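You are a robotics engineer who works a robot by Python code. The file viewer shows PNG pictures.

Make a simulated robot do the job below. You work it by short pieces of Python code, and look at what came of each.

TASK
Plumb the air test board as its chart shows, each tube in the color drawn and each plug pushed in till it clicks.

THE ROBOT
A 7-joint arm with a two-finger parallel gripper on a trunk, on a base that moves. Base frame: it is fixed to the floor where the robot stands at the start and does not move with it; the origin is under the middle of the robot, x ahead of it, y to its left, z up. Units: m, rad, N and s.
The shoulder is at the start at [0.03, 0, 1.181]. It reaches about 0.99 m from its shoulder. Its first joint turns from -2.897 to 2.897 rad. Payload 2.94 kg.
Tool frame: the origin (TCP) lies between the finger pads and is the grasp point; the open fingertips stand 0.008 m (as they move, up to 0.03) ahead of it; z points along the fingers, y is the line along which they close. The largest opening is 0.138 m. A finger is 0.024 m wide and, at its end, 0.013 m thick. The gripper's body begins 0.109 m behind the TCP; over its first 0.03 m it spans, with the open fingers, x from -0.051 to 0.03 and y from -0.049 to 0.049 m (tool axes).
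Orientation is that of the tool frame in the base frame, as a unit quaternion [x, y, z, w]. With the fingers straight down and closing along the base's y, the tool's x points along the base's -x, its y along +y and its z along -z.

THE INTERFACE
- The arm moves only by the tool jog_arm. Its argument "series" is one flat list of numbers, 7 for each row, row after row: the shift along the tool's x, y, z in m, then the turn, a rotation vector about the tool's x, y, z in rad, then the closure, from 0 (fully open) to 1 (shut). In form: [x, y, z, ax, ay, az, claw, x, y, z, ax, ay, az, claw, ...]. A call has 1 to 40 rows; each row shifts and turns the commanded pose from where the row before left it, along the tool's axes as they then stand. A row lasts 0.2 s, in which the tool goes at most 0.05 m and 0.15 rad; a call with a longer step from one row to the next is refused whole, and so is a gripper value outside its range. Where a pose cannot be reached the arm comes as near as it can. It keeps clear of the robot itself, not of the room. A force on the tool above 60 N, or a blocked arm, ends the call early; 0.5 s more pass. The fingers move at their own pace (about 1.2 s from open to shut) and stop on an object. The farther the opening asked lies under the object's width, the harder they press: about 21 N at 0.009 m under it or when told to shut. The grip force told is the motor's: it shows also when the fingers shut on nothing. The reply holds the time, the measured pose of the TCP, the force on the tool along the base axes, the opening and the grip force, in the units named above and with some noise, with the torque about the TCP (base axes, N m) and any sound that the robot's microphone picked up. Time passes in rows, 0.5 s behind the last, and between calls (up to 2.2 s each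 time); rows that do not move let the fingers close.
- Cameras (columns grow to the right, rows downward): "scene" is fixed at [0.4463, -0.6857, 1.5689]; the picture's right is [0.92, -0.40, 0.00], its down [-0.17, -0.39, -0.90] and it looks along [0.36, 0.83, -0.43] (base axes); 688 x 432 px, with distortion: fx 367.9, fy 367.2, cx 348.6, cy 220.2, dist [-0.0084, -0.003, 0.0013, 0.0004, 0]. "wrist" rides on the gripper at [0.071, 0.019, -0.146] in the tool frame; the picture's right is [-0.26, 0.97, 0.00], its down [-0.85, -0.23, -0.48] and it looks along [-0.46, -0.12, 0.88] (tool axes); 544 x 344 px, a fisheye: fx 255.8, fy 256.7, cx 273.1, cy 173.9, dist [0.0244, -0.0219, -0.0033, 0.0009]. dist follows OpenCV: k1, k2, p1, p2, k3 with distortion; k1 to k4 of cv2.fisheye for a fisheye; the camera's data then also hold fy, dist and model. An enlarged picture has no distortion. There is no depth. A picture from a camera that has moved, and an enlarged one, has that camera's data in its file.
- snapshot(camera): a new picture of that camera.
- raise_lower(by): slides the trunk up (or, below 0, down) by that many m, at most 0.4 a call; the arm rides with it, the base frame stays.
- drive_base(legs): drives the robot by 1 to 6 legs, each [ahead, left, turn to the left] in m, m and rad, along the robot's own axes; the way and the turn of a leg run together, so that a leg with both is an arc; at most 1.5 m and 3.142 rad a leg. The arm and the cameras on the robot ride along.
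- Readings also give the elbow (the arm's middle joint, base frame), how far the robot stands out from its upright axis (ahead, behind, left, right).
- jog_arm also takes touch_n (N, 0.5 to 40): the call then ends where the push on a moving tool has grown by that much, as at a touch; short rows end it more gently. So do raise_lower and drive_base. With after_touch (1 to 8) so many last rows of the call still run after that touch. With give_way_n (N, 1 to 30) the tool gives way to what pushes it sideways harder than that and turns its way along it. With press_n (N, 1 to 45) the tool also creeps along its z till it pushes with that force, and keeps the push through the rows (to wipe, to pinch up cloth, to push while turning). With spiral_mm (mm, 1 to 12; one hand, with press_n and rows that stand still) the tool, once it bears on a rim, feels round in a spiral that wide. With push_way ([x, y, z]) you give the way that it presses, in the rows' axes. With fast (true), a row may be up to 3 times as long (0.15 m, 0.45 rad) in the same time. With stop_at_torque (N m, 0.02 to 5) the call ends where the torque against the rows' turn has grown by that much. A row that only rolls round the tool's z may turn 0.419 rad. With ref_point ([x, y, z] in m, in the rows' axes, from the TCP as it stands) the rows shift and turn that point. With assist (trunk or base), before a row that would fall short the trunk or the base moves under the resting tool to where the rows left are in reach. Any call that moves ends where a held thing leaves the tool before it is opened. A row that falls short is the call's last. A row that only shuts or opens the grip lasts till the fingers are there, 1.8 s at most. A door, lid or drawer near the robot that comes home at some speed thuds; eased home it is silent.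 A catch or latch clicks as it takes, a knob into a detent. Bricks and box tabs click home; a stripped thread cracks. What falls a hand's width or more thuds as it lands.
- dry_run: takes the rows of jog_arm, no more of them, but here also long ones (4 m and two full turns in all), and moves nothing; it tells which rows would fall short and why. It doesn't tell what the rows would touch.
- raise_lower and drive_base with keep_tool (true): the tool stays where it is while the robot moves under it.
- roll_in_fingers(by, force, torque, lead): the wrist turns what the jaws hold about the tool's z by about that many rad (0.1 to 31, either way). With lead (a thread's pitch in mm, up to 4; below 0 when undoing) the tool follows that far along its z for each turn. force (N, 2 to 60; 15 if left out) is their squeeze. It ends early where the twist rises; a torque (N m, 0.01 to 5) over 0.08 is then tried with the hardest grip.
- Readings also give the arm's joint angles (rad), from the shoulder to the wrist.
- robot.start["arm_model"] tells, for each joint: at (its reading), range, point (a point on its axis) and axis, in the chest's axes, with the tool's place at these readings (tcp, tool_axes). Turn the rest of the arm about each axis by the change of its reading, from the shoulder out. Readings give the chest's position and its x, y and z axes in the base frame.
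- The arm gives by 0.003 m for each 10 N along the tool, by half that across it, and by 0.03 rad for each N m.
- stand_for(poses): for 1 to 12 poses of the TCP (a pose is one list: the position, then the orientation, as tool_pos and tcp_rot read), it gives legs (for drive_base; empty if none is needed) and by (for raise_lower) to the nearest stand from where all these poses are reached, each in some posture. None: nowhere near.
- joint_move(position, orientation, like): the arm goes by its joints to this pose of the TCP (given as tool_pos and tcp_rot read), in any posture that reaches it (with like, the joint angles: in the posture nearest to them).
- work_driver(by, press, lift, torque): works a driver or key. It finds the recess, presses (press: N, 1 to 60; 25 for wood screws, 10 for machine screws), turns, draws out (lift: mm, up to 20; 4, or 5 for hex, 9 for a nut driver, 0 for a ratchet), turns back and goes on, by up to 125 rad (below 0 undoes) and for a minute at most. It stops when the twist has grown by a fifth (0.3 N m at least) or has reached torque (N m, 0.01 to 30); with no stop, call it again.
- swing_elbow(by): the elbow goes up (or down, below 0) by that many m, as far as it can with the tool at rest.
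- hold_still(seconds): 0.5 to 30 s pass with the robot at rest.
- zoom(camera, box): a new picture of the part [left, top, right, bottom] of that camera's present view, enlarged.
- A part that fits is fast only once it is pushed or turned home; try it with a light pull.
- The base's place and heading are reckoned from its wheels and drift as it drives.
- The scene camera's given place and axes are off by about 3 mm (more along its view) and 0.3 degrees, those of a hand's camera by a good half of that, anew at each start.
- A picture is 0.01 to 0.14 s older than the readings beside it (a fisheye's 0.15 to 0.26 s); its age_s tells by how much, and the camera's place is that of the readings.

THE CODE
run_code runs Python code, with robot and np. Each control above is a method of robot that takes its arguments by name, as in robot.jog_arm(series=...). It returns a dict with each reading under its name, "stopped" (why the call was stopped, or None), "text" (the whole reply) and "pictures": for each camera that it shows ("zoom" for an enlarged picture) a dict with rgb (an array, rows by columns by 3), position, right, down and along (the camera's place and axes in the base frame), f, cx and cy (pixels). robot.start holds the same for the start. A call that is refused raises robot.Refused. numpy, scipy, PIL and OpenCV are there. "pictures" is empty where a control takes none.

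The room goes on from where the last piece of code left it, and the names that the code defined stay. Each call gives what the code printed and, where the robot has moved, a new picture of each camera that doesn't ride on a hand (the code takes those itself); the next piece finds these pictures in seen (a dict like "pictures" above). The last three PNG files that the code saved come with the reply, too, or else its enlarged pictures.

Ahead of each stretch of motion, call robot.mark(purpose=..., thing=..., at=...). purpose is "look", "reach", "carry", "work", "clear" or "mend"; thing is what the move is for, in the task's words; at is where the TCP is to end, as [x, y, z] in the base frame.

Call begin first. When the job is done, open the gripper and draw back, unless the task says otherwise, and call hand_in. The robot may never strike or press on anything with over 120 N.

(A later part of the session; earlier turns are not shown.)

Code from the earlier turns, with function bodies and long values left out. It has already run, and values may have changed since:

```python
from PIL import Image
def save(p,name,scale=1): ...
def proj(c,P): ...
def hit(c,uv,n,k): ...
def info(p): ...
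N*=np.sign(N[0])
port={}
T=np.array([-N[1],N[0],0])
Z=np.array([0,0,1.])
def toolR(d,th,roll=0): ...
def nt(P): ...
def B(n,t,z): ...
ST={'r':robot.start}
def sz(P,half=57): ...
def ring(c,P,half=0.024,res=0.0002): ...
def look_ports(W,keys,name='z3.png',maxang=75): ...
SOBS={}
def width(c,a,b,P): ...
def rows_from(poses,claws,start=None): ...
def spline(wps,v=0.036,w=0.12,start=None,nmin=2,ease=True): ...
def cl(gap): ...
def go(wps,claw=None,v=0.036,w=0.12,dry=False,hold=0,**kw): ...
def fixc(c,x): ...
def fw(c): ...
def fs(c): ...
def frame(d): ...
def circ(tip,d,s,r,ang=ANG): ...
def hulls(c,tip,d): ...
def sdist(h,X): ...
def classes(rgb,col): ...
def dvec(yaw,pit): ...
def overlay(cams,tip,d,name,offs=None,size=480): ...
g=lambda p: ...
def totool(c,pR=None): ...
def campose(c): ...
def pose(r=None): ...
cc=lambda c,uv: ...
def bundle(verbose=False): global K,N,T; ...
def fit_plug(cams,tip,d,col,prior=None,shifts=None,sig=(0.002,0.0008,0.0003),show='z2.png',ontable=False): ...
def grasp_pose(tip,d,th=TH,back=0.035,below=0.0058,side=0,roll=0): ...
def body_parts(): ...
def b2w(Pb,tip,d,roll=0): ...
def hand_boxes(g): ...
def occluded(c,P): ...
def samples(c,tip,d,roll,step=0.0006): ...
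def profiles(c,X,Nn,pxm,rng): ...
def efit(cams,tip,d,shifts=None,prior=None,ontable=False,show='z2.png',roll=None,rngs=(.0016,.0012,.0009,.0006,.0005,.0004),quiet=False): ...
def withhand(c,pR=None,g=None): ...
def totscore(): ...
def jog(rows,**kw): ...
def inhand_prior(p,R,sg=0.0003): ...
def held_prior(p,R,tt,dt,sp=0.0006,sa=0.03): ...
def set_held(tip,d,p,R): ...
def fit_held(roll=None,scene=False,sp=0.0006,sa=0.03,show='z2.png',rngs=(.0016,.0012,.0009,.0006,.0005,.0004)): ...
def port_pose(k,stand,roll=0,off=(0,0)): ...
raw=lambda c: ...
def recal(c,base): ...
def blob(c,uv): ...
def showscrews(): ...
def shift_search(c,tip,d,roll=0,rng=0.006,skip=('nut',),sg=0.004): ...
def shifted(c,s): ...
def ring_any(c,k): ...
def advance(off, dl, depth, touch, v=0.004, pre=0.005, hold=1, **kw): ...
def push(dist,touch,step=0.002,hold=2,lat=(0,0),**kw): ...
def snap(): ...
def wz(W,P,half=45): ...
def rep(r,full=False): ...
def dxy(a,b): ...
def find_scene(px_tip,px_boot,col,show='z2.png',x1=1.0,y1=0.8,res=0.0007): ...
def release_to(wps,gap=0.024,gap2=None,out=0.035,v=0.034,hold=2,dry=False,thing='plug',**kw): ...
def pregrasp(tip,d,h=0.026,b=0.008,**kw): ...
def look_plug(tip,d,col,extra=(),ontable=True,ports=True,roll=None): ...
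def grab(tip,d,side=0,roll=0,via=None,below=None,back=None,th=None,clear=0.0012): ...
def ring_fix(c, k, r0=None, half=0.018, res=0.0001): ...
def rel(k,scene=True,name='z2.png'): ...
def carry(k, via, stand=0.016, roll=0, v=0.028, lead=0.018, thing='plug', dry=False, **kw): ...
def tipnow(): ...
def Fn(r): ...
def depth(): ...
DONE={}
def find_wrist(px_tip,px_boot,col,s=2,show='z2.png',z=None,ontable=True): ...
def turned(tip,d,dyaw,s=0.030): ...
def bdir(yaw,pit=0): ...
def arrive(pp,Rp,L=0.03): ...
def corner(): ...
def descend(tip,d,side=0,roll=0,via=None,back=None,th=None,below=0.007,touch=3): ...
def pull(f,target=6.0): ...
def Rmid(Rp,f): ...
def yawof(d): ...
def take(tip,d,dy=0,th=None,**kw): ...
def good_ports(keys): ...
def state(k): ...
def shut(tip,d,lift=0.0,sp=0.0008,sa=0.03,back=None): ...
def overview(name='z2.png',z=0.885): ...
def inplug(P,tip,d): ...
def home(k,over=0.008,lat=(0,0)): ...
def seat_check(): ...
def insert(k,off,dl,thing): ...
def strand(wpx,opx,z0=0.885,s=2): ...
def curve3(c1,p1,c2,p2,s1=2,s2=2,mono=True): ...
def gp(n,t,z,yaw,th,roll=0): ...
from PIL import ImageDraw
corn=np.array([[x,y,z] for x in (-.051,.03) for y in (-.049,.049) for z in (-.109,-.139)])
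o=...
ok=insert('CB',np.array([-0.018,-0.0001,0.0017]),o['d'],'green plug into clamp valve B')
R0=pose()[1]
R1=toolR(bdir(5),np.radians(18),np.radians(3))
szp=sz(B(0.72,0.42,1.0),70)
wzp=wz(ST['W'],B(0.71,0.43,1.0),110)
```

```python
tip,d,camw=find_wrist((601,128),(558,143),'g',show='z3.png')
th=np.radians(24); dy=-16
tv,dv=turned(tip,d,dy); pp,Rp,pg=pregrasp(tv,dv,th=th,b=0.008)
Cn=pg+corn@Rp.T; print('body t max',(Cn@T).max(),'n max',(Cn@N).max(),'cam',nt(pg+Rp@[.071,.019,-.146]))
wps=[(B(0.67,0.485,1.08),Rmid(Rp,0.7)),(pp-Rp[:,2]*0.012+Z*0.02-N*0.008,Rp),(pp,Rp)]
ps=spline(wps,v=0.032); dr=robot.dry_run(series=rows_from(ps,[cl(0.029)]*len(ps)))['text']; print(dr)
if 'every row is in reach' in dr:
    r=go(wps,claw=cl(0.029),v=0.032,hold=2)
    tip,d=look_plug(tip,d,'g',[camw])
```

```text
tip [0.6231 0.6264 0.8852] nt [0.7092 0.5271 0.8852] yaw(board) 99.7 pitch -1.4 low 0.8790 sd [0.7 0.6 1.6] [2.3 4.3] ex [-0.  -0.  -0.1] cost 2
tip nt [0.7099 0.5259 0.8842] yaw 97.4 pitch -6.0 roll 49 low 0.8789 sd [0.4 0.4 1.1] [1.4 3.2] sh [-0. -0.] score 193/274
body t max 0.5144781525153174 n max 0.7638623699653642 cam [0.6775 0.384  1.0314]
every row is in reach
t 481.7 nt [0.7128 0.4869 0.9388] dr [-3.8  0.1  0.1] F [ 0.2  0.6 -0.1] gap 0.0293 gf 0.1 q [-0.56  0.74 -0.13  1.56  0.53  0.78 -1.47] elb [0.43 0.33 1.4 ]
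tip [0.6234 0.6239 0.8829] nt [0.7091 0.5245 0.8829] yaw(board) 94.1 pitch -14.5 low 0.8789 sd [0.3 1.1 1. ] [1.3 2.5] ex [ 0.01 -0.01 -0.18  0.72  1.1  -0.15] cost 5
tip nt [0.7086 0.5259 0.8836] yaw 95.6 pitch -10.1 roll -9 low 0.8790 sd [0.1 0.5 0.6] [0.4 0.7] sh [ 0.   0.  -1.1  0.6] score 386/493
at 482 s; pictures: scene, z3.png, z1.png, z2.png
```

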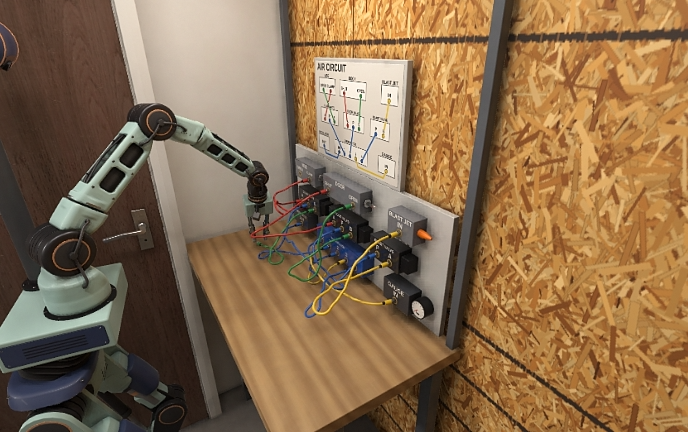

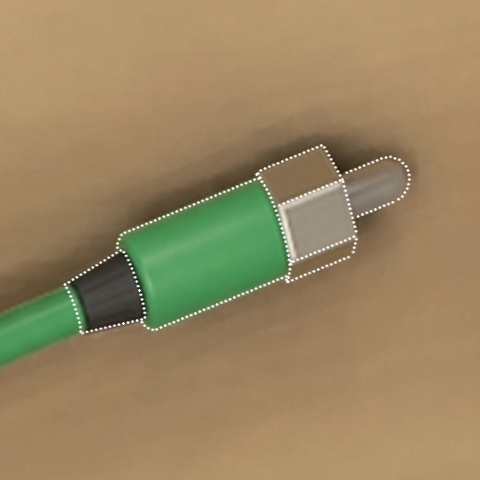

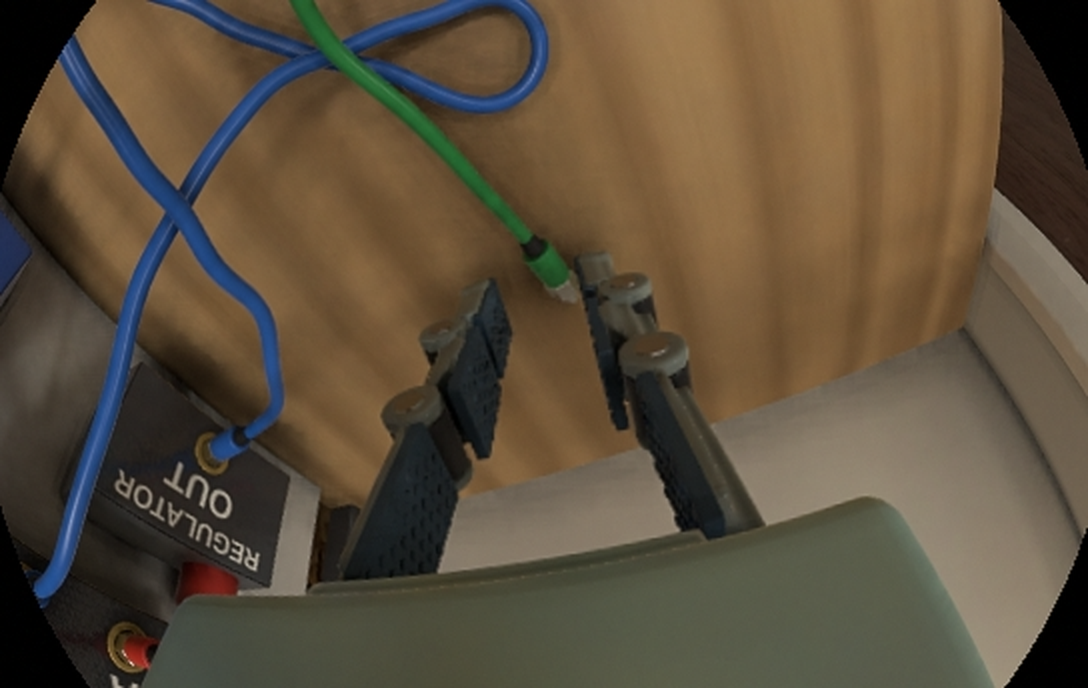

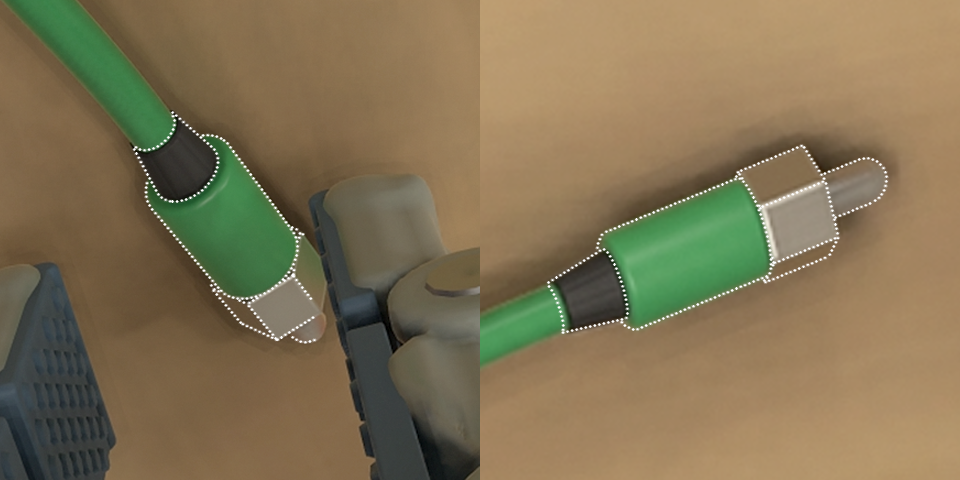

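```python
th=np.radians(27); dy=-14
if take(tip,d,dy,th):
    t_=tipnow(); print(nt(t_))
    r=carry('VO',[(t_+Z*0.04-N*0.008,0.08),(B(0.70,0.535,1.03),0.5),(B(0.75,0.505,1.135),0.9)],v=0.026,thing='green plug to vise OPEN')
    if r is not None and r['finger_gap']>0.01:
        save(sz(B(0.74,0.42,1.06),70),'z4.png',2)
        o=rel('VO')
        Image.open('z4.png').save('z1.png')
```

```text
t 483.5 nt [0.7122 0.4911 0.9146] dr [-1.1 -1.  -1. ] F [-0.4 -0.4 -0.2] gap 0.0293 gf 0.0 q [-0.58  0.78 -0.12  1.55  0.52  0.74 -1.46] elb [0.43 0.34 1.39]
corner z 0.8824 err [-1.5  1.5 -0.1]
axial err 1.5
t 484.4 nt [0.7111 0.4927 0.9158] dr [-2.4 -0.9 -0.2] F [-0.4 -0.   0.3] gap 0.0124 gf 21.3 q [-0.58  0.78 -0.12  1.55  0.52  0.74 -1.45] elb [0.43 0.34 1.39]
held tip [-22.7   0.1  40.4] ang 26.8 side -0.1
tip nt [0.7161 0.5248 0.8837] yaw 81.3 pitch -9.4 roll 47 low 0.8789 sd [0.2 0.8 1. ] [0.8 0.8] sh [-0. -0.] score 89/99
held tip [-21.9  -0.3  40.1] ang 26.1 side -0.4
back 34.9 below 5.8
[0.7161 0.5248 0.8837]
t 488.8 nt [0.8367 0.4804 1.1707] dr [-0.4  1.3  0.8] F [ 0.2 -0.2 -0.6] gap 0.0124 gf 19.9 q [-0.95  0.72 -0.7   1.07  0.35  1.03  0.22] elb [0.37 0.4  1.41]
scene lock [-4.5 -1.2] 0.78
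tip nt [0.8742 0.4813 1.145 ] yaw 1.7 pitch 1.4 roll 52 low 1.1378 sd [0.5 0.2 0.5] [0.6 0.4] sh [ 0.  -0.  -0.1 -0.1] score 143/191
held tip [-22.1   0.7  39.9] ang 25.1 side 1.3
map: tip-port [-16.8   0.4   1.5]
wrist: tip-port [-16.8   1.1   1. ] ring r 0.00878 n 48
two views: tip-port [-18.8   1.4   2.5] [0.0003, 0.0003] [0.0002, 0.0002] tip moved [-2.2  0.2  1.4] port moved [-0.2 -0.7  0.4]
at 490 s; pictures: scene, z2.png, z3.png, z1.png
```

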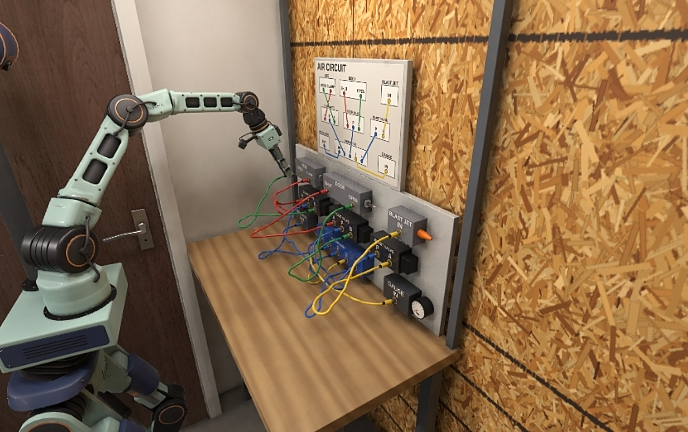

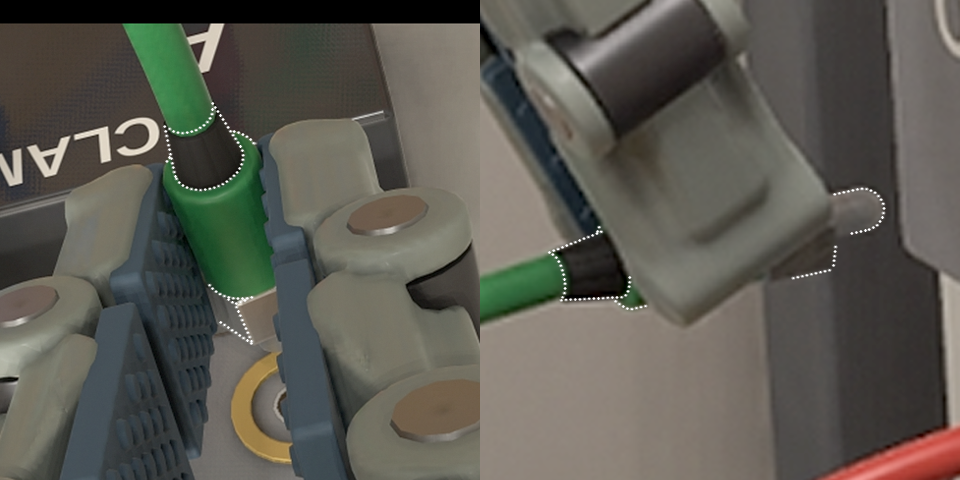

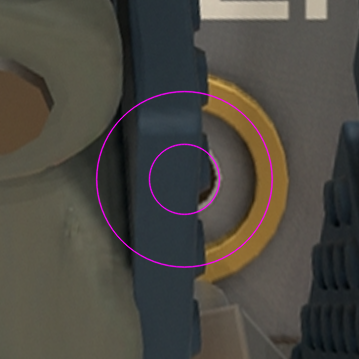

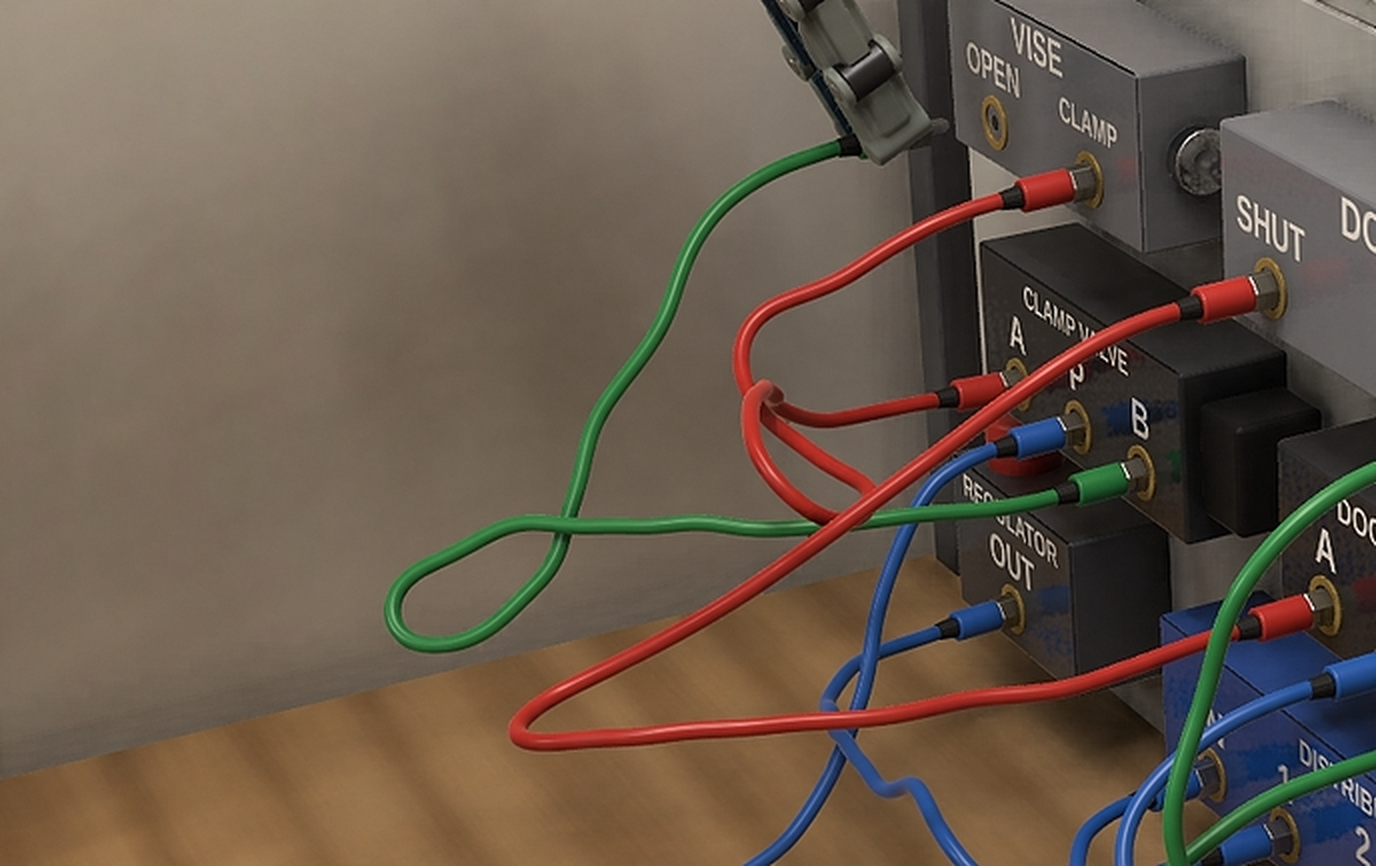

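```python
ok=insert('VO',np.array([-0.0181,0.0013,0.002]),o['d'],'green plug into vise OPEN')
print(ok); print(len(DONE),{k:(round(v[0]*1000,1),round(v[1],1)) if isinstance(v,tuple) else v for k,v in DONE.items()})
```

```text
t 492.1 nt [0.8597 0.4811 1.1694] dr [0.6 2.7 0.5] F [-0.6 -0.2  0.3] gap 0.0124 gf 20.8 q [-0.86  0.82 -0.68  0.88  0.38  1.14  0.24] elb [0.41 0.39 1.39]
   > stopped in row 9: the force on the tool changed by as much as was asked; the commanded pose now lies on the ro
tip-port [ 4.3  1.5 -0.3] moment [ 0.0297 -0.0045  0.    ]
seated: pitch -1.3 yaw -0.8 score 67 tip-P0 [ 4.2  0.5 -1. ]
t 493.6 nt [0.865  0.4805 1.1694] dr [-0.  1. -1.] F [-14.7  -1.5  -0.2] gap 0.0124 gf 21.0 q [-0.83  0.86 -0.67  0.8   0.39  1.18  0.24] elb [0.42 0.39 1.37]
   > heard: snap
tip-port [ 9.4  0.8 -0.6]
t 494.5 nt [0.8648 0.4804 1.1688] dr [-1.1  0.3 -0.8] F [ 3.7  1.4 -0.8] gap 0.0124 gf 21.0 q [-0.86  0.82 -0.67  0.88  0.38  1.12  0.24] elb [0.4  0.4  1.39]
tip-port [ 9.8  0.9 -0.3]
done VO (0.00980037454262594, 3.7164289322455586)
True
20 {'MI': (11.7, 3.5), 'CP': (10.9, 2.7), 'M1': (np.float64(10.3), np.float64(2.7)), 'RO': (12.0, 3.6), 'M2': (10.0, 2.9), 'M3': (10.2, 4.4), 'DP': (9.0, 4.6), 'DA': (9.8, 4.9), 'DS': (10.1, 5.5), 'M4': (9.7, 4.2), 'GI': (11.5, 4.2), 'BP': (11.4, 3.4), 'DB': (12.6, 4.1), 'DO': (10.4, 5.9), 'BA': (11.0, 4.3), 'JI': (11.4, 3.7), 'CA': (10.8, 5.1), 'VC': (10.4, 3.9), 'CB': (10.3, 4.7), 'VO': (9.8, 3.7)}
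at 495 s; pictures: scene, z3.png
```

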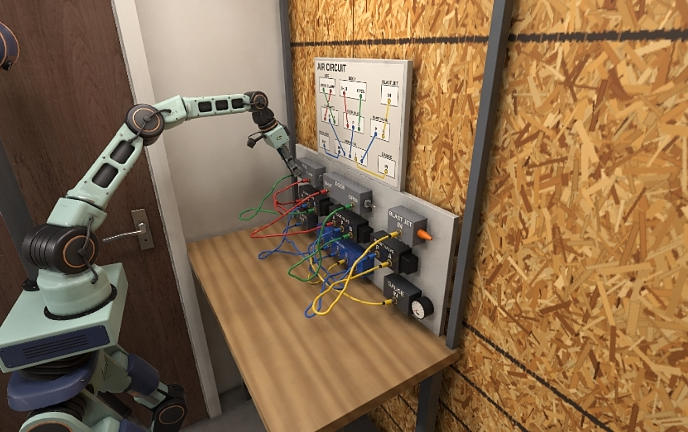

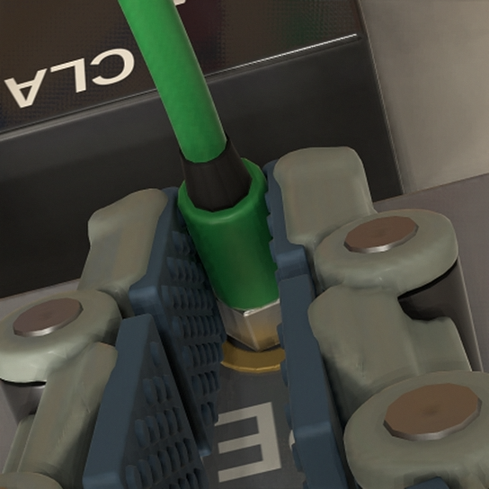

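```python
R0=pose()[1]; pe=B(0.66,0.40,1.28)
robot.mark(purpose='clear',thing='air test board',at=[float(a) for a in pe])
r=release_to([(B(0.79,0.465,1.25),R0),(pe,R0)],gap2=0.138,out=0.045,v=0.03,hold=3)
save(sz(B(0.87,0.36,1.04),52),'z1.png',2); save(sz(B(0.87,0.03,1.03),85),'z2.png',2); save(sz(B(0.94,0.20,1.37),85),'z3.png',2)
```

```text
t 499.3 nt [0.6593 0.3999 1.2807] dr [ 0.1  1.6 -0.4] F [-0.3  0.   0.4] gap 0.1379 gf 0.1 q [-0.94  0.06 -0.36  1.59 -0.18  1.1   0.49] elb [0.22 0.26 1.52]
at 499 s; pictures: scene, z1.png, z2.png, z3.png
```

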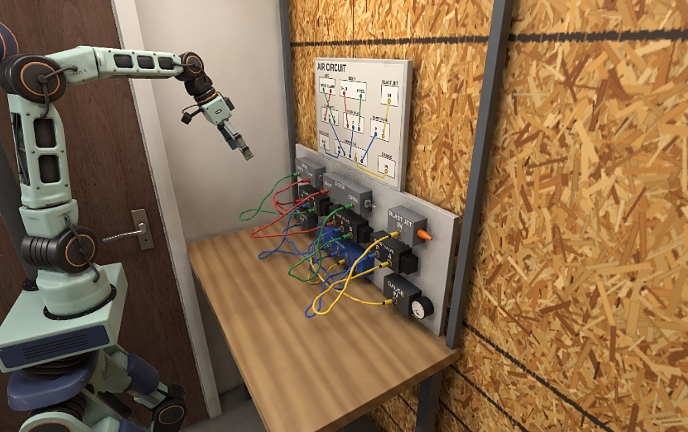

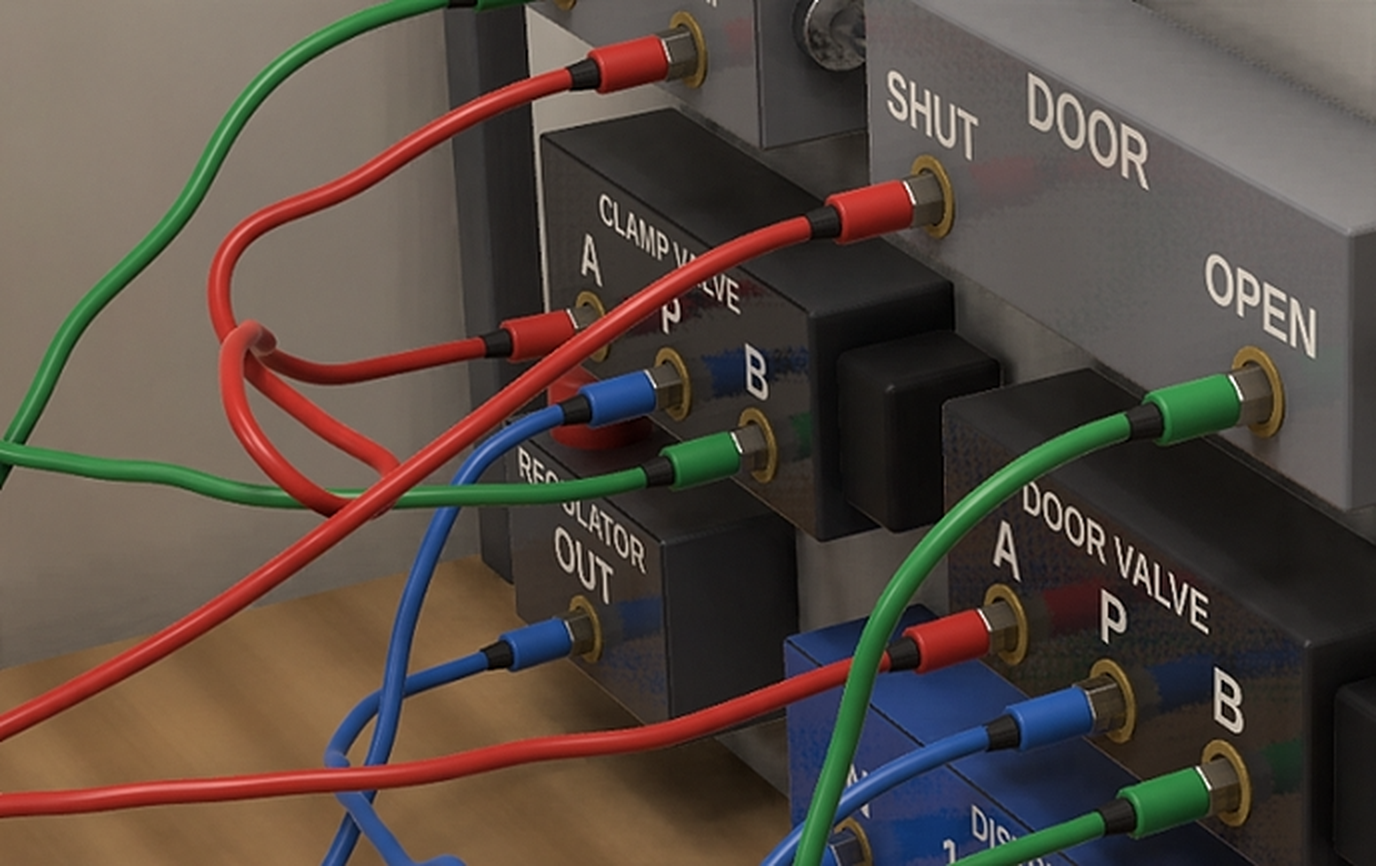

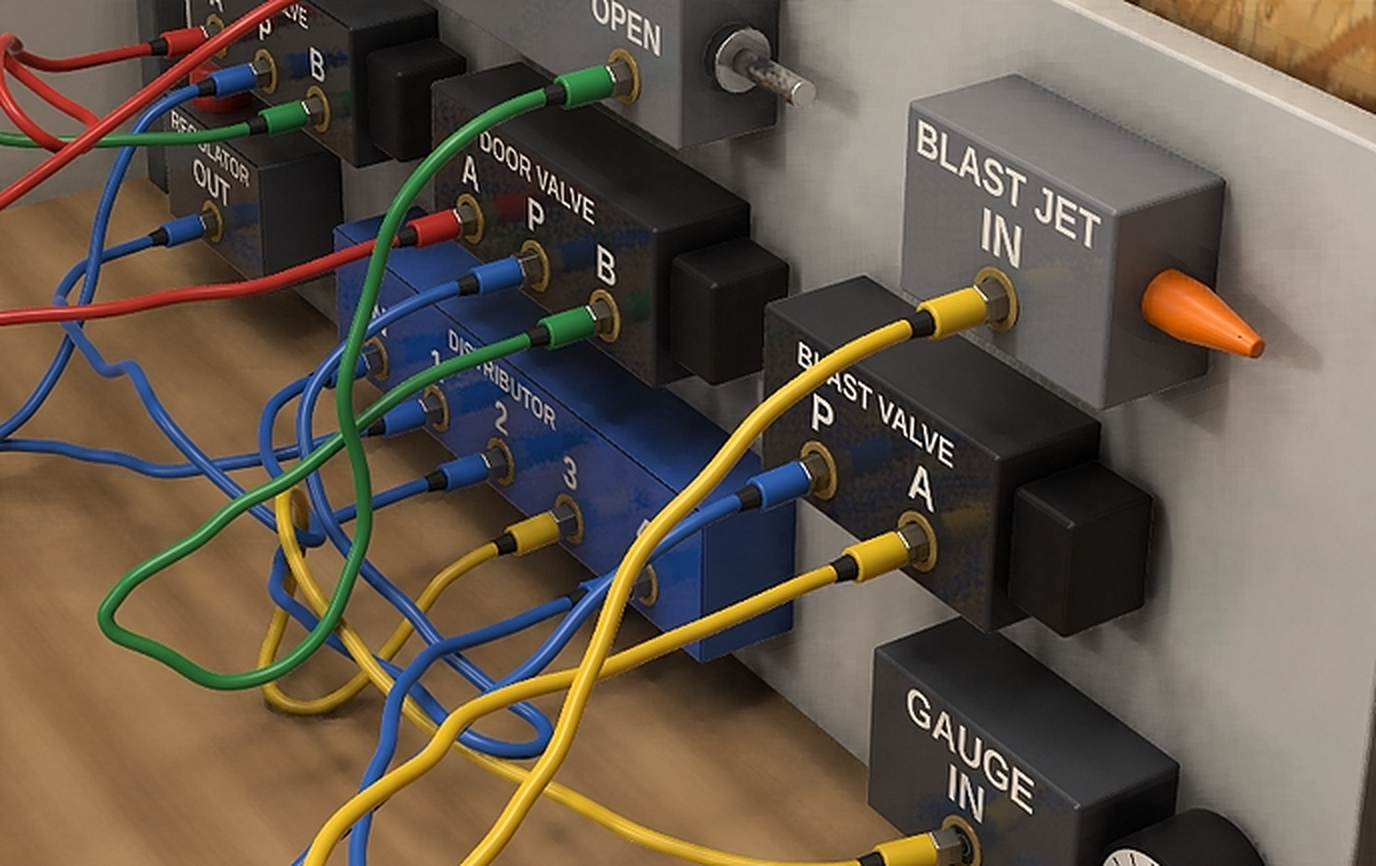

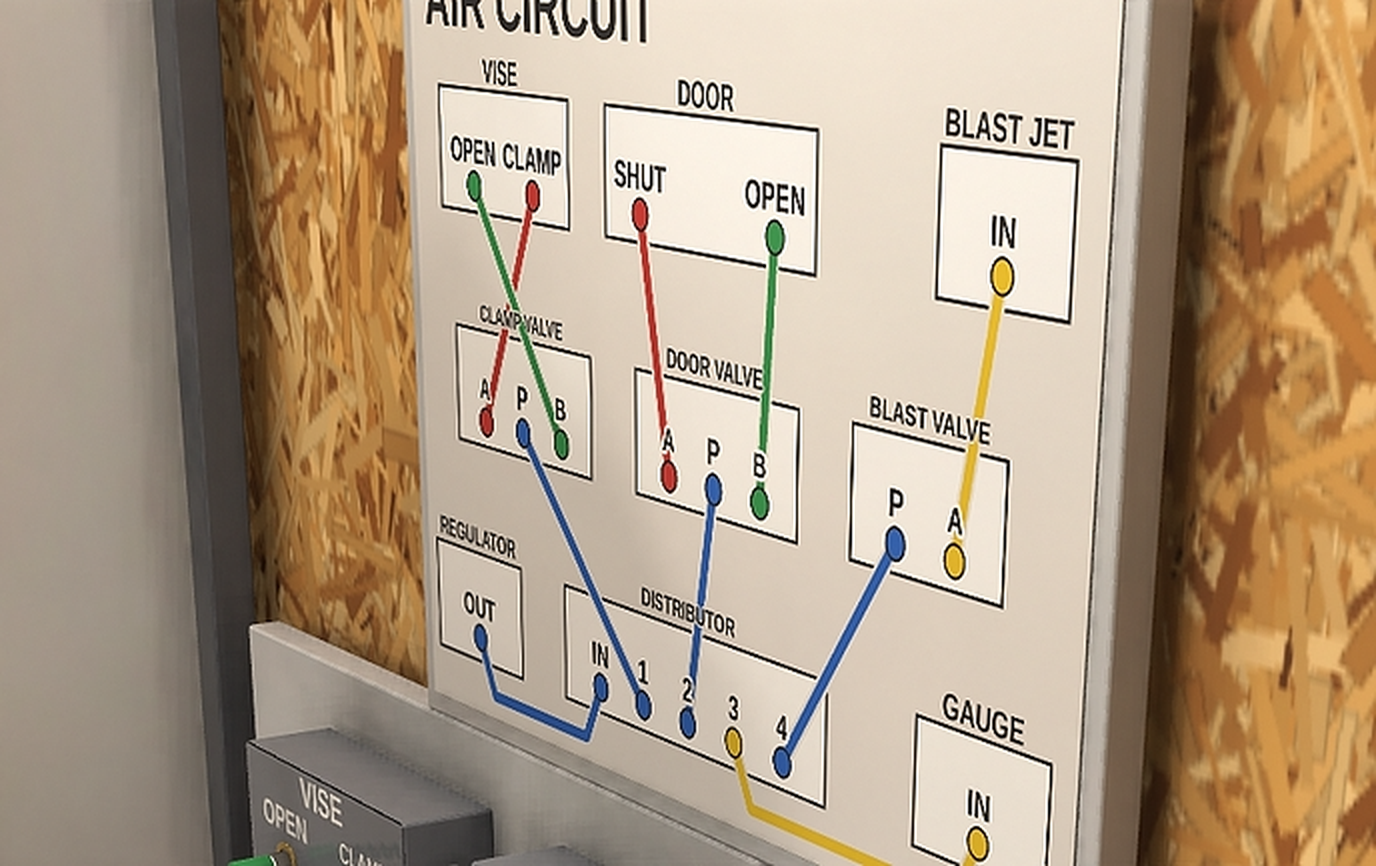

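```python
keys=['VO','VC','DS','DO','JI','CA','CP','CB','DA','DP','DB','BP','BA','RO','MI','M1','M2','M3','M4','GI']
sheet=Image.new('RGB',(5*320,4*250)); PZ={}
for i,k in enumerate(keys):
    z=sz(port[k]-N*0.012,14); c=fs(z); PZ[k]=z
    pts=proj(c,[port[k]-N*0.012,port[k]-N*0.012+Z*0.018]); s=np.linalg.norm(pts[1]-pts[0]); u=pts[0]
    im=Image.fromarray(z['rgb']).crop((int(u[0]-1.5*s),int(u[1]-1.17*s),int(u[0]+1.5*s),int(u[1]+1.17*s))).resize((320,250),Image.LANCZOS)
    ImageDraw.Draw(im).text((4,4),k,fill=(255,255,255)); sheet.paste(im,((i%5)*320,(i//5)*250))
sheet.save('z1.png'); save(sz(port['GI']-N*0.02,18),'z2.png',1.6)
```

```text
at 499 s; pictures: z1.png, z2.png
```

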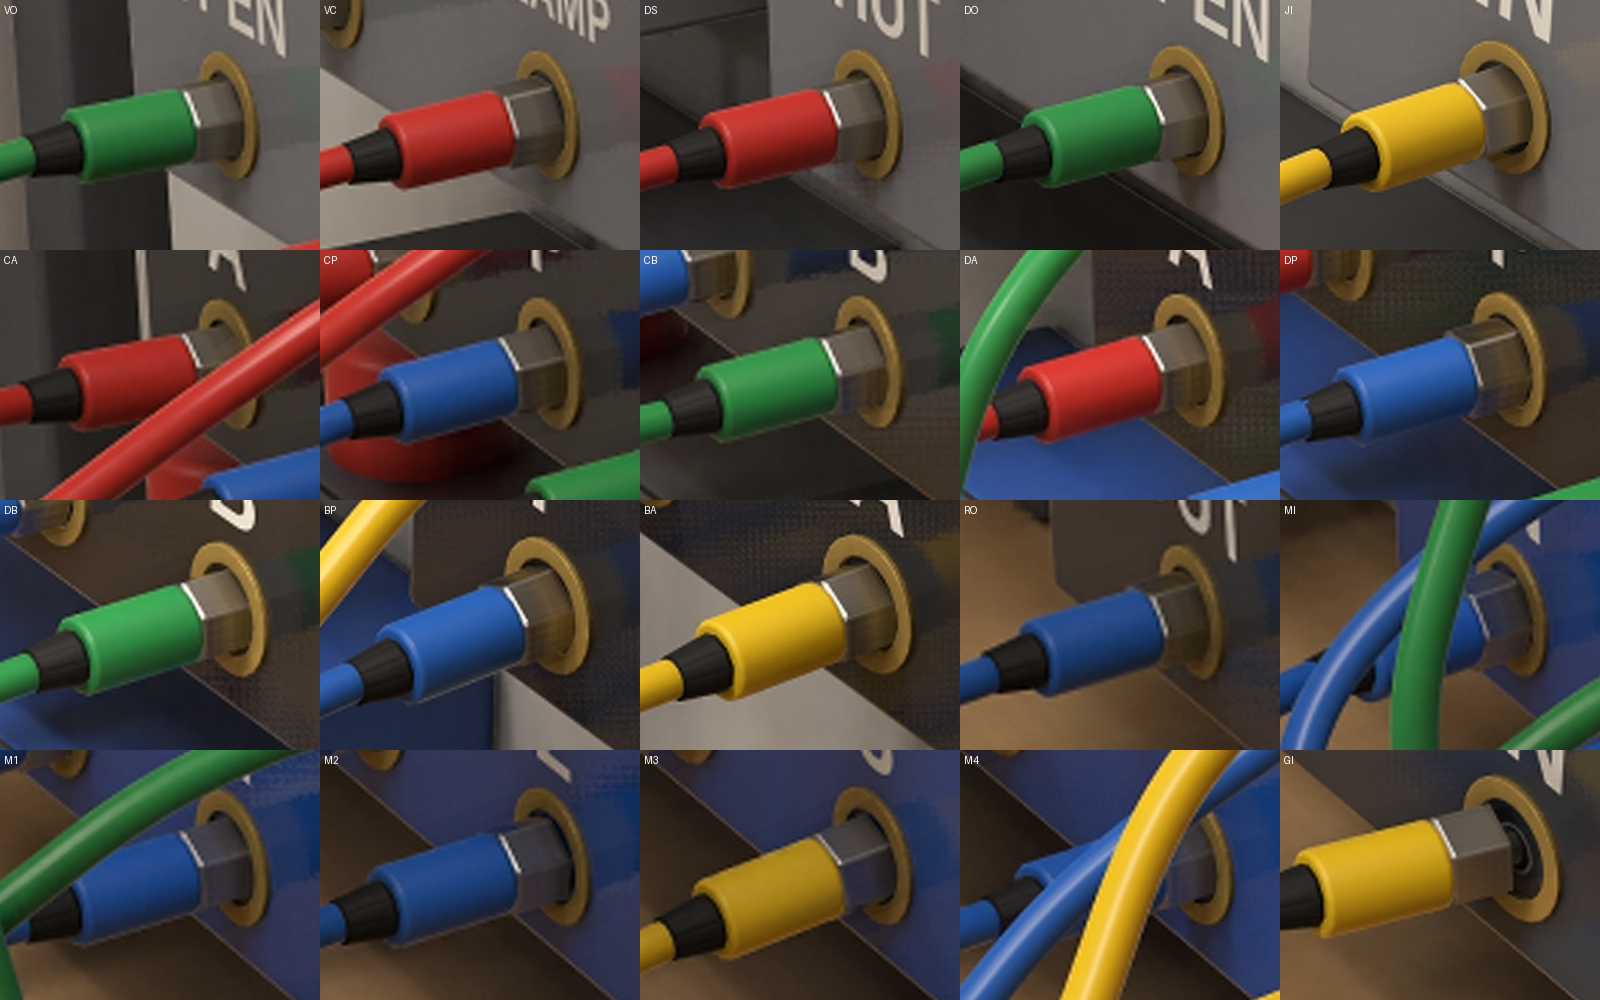

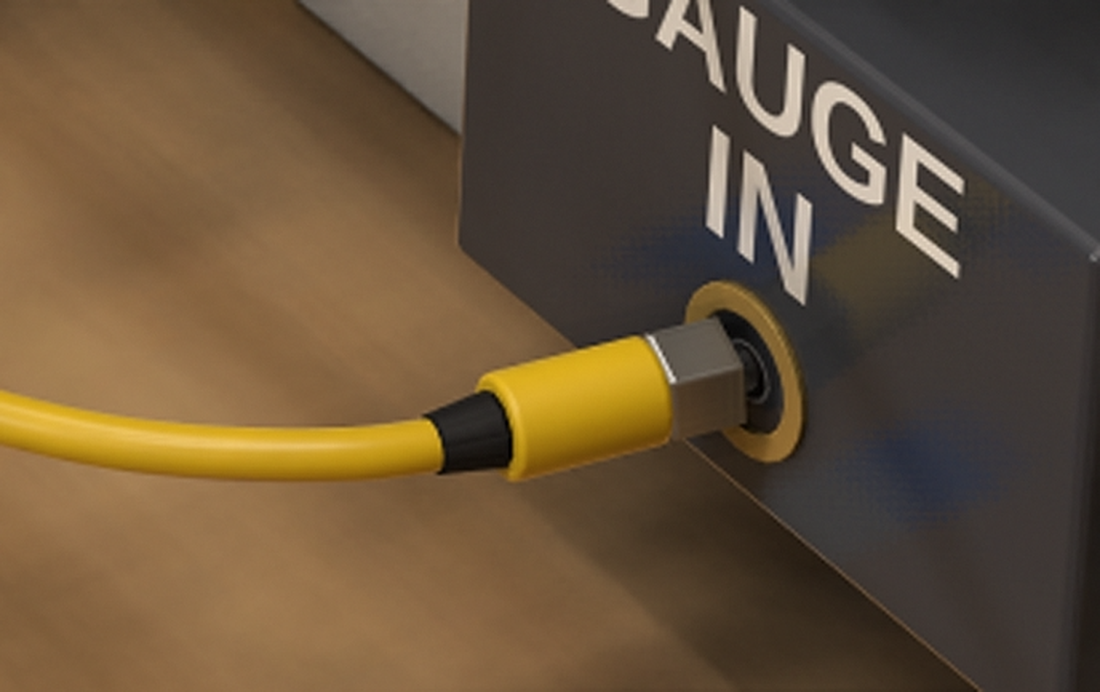

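```python
save(sz(port['M2']-N*0.015,16),'z1.png',1.6)
W=robot.snapshot(camera='wrist')['pictures']['wrist']; ST['W']=W; save(W,'z3.png',2)
save(wz(W,port['M2']-N*0.015,30),'z2.png',2)
```

```text
at 499 s; pictures: z1.png, z3.png, z2.png
```

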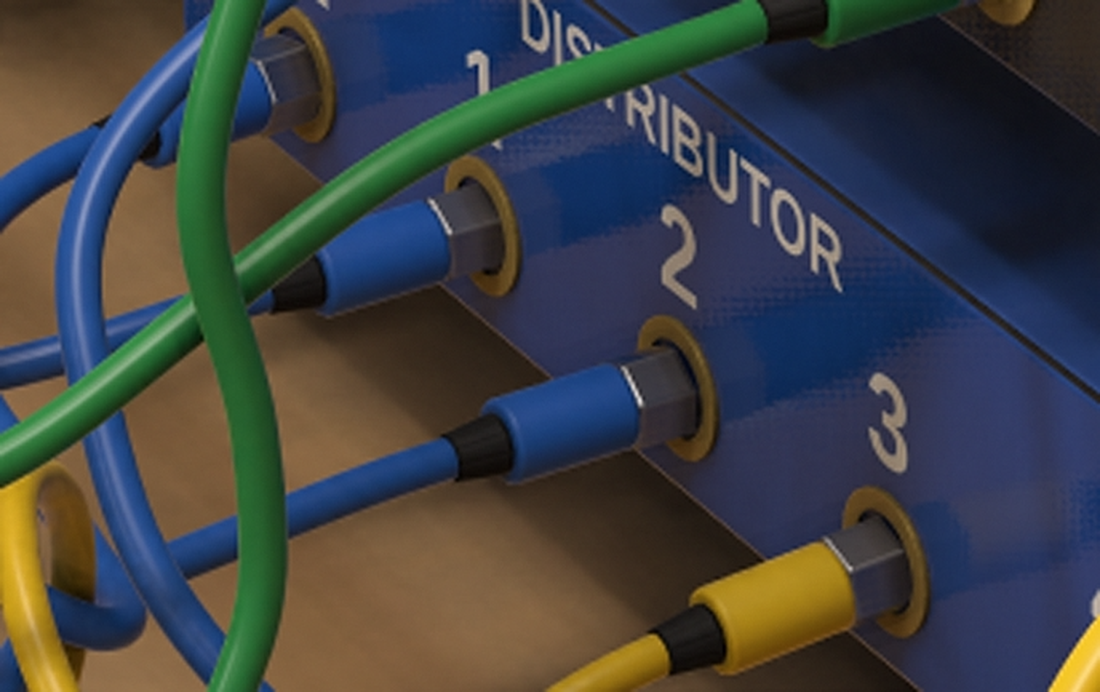

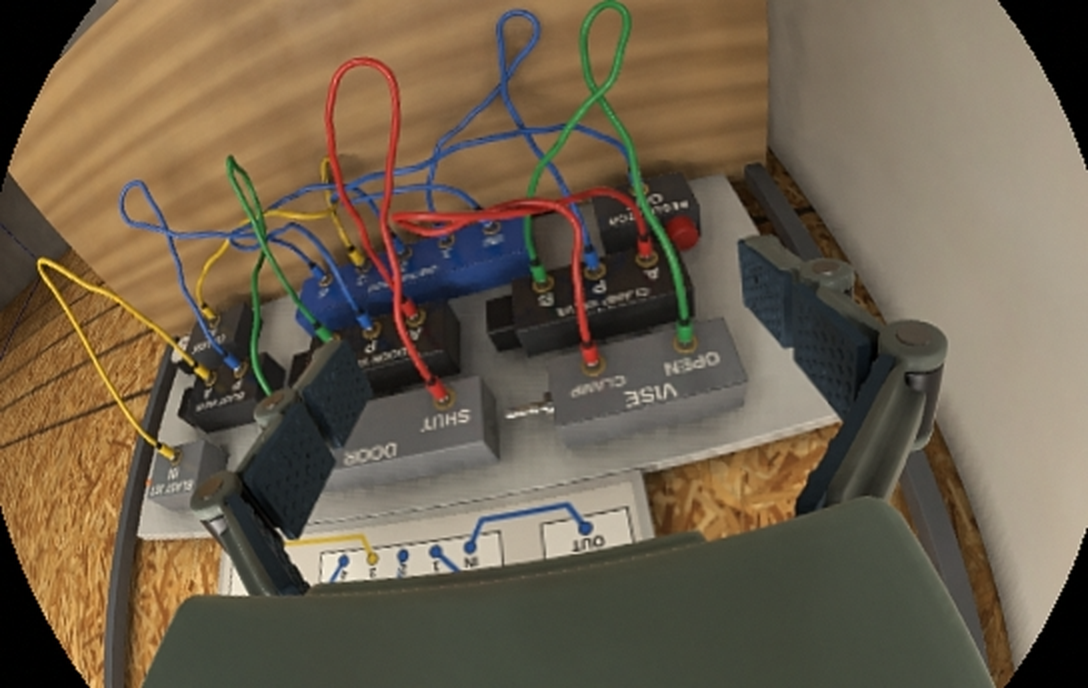

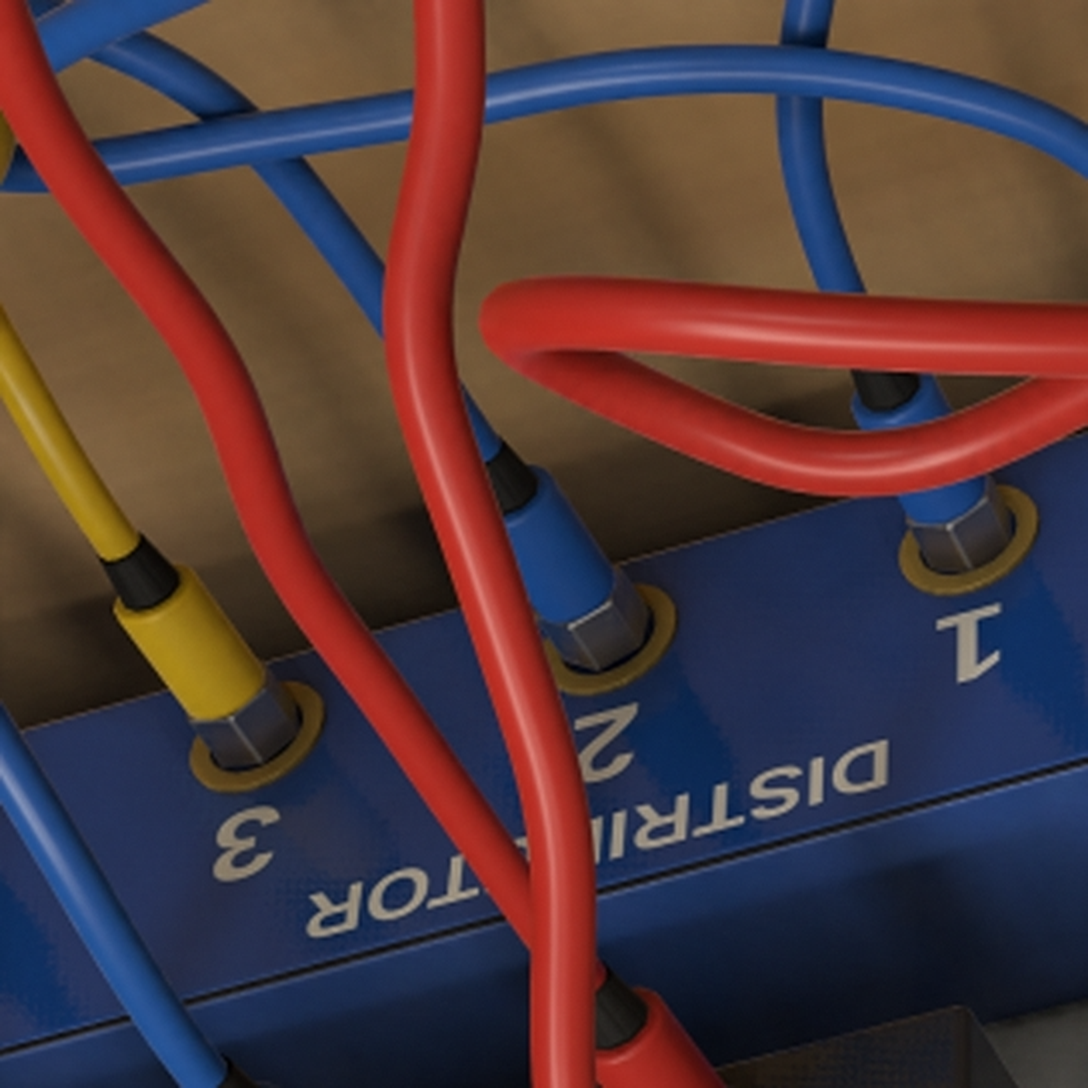

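```python
def pdepth(k,z=None,d0=0.0105,show=None,yaw0=0):
    c=fs(z if z is not None else sz(port[k]-N*0.015,20)); c0,uv0=SOBS[k]; P0=hit(fs(c0),uv0,N,port[k]@N)
    def pr(t,d):
        q=t-d*(((t-P0)@N-0.003)/(d@N))-P0; return np.array([q@T/0.00005,q[2]/0.00005,(d@T)/0.15,d[2]/0.15])
    best=None
    for dd in (d0-0.0015,d0,d0+0.001):
        dv_=bdir(yaw0); t,d=efit([c],P0+N*0.003+dv_*(dd-0.003),dv_,shifts=[1e-5],prior=pr,show=None,quiet=True,rngs=(.001,.0007,.0005,.0004)); x,D,e=ST['fit']
        sc=sum((a[4]*np.exp(-0.5*(b/0.00015)**2)).sum() for a,b in zip(D,e))
        if best is None or sc>best[0]: best=(sc,t,d,x[5])
    sc,t,d,rl=best
    if show: efit([c],t,d,shifts=[1e-5],prior=pr,show=show,quiet=True,roll=rl,rngs=(.0004,))
    print(k,'depth %.1f yaw %.1f pitch %.1f score %.0f'%((t-P0)@N*1000,yawof(d),np.degrees(np.arcsin(d[2])),sc)); return t,d,rl,P0
for k in keys:
    if k!='GI': pdepth(k,show='z1.png' if k=='M2' else None)
gi=pdepth('GI',d0=0.005,show='z2.png',yaw0=-10)
```

```text
VO depth 9.1 yaw 3.5 pitch 0.3 score 139
VC depth 9.4 yaw 0.5 pitch 2.7 score 143
DS depth 9.3 yaw 1.6 pitch 1.4 score 143
DO depth 9.5 yaw 2.3 pitch 0.1 score 152
JI depth 9.4 yaw 2.1 pitch -0.1 score 155
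CA depth 8.5 yaw 4.6 pitch -2.7 score 118
CP depth 8.9 yaw 3.9 pitch 0.9 score 139
CB depth 8.9 yaw 3.6 pitch 0.2 score 146
DA depth 9.7 yaw 3.7 pitch 0.1 score 157
DP depth 9.5 yaw 0.4 pitch 1.6 score 124
DB depth 9.6 yaw 2.9 pitch 0.1 score 159
BP depth 9.3 yaw 3.1 pitch 1.2 score 105
BA depth 9.5 yaw 1.7 pitch 0.6 score 158
RO depth 9.1 yaw 0.4 pitch -0.2 score 51
MI depth 9.7 yaw 2.5 pitch -0.8 score 60
M1 depth 9.3 yaw 2.1 pitch -0.7 score 122
M2 depth 8.3 yaw 2.7 pitch -1.5 score 137
M3 depth 9.4 yaw 2.1 pitch 2.9 score 159
M4 depth 8.9 yaw 5.1 pitch -4.5 score 95
GI depth 6.8 yaw -9.7 pitch -1.0 score 183
at 499 s; pictures: z1.png, z2.png
```

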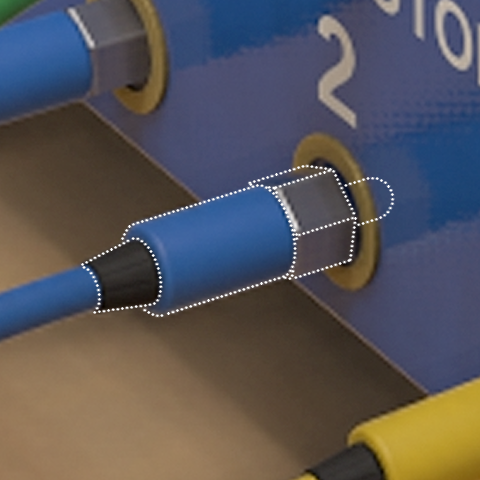

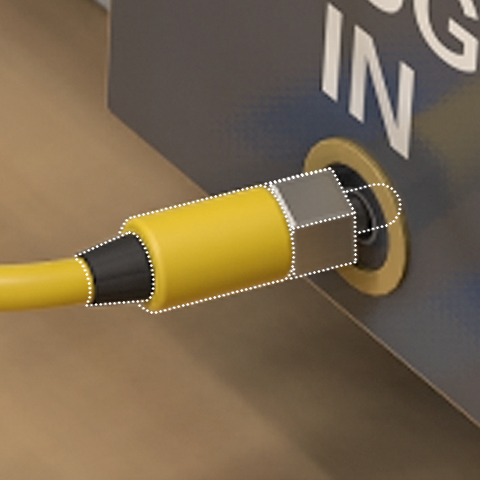

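```python
sheet=Image.new('RGB',(3*500,2*500))
for i,k in enumerate(['M4','CA','MI','RO','GI','DP']):
    z=wz(W,port[k]-N*0.012,14); sheet.paste(Image.fromarray(z['rgb']).resize((500,500),Image.LANCZOS),((i%3)*500,(i//3)*500))
sheet.save('z1.png')
wzp=wz(W,B(0.76,0.10,1.0),95); save(wzp,'z2.png',2); szp=sz(B(0.77,0.08,1.02),100); save(szp,'z3.png',2)
```

```text
at 499 s; pictures: z1.png, z2.png, z3.png
```

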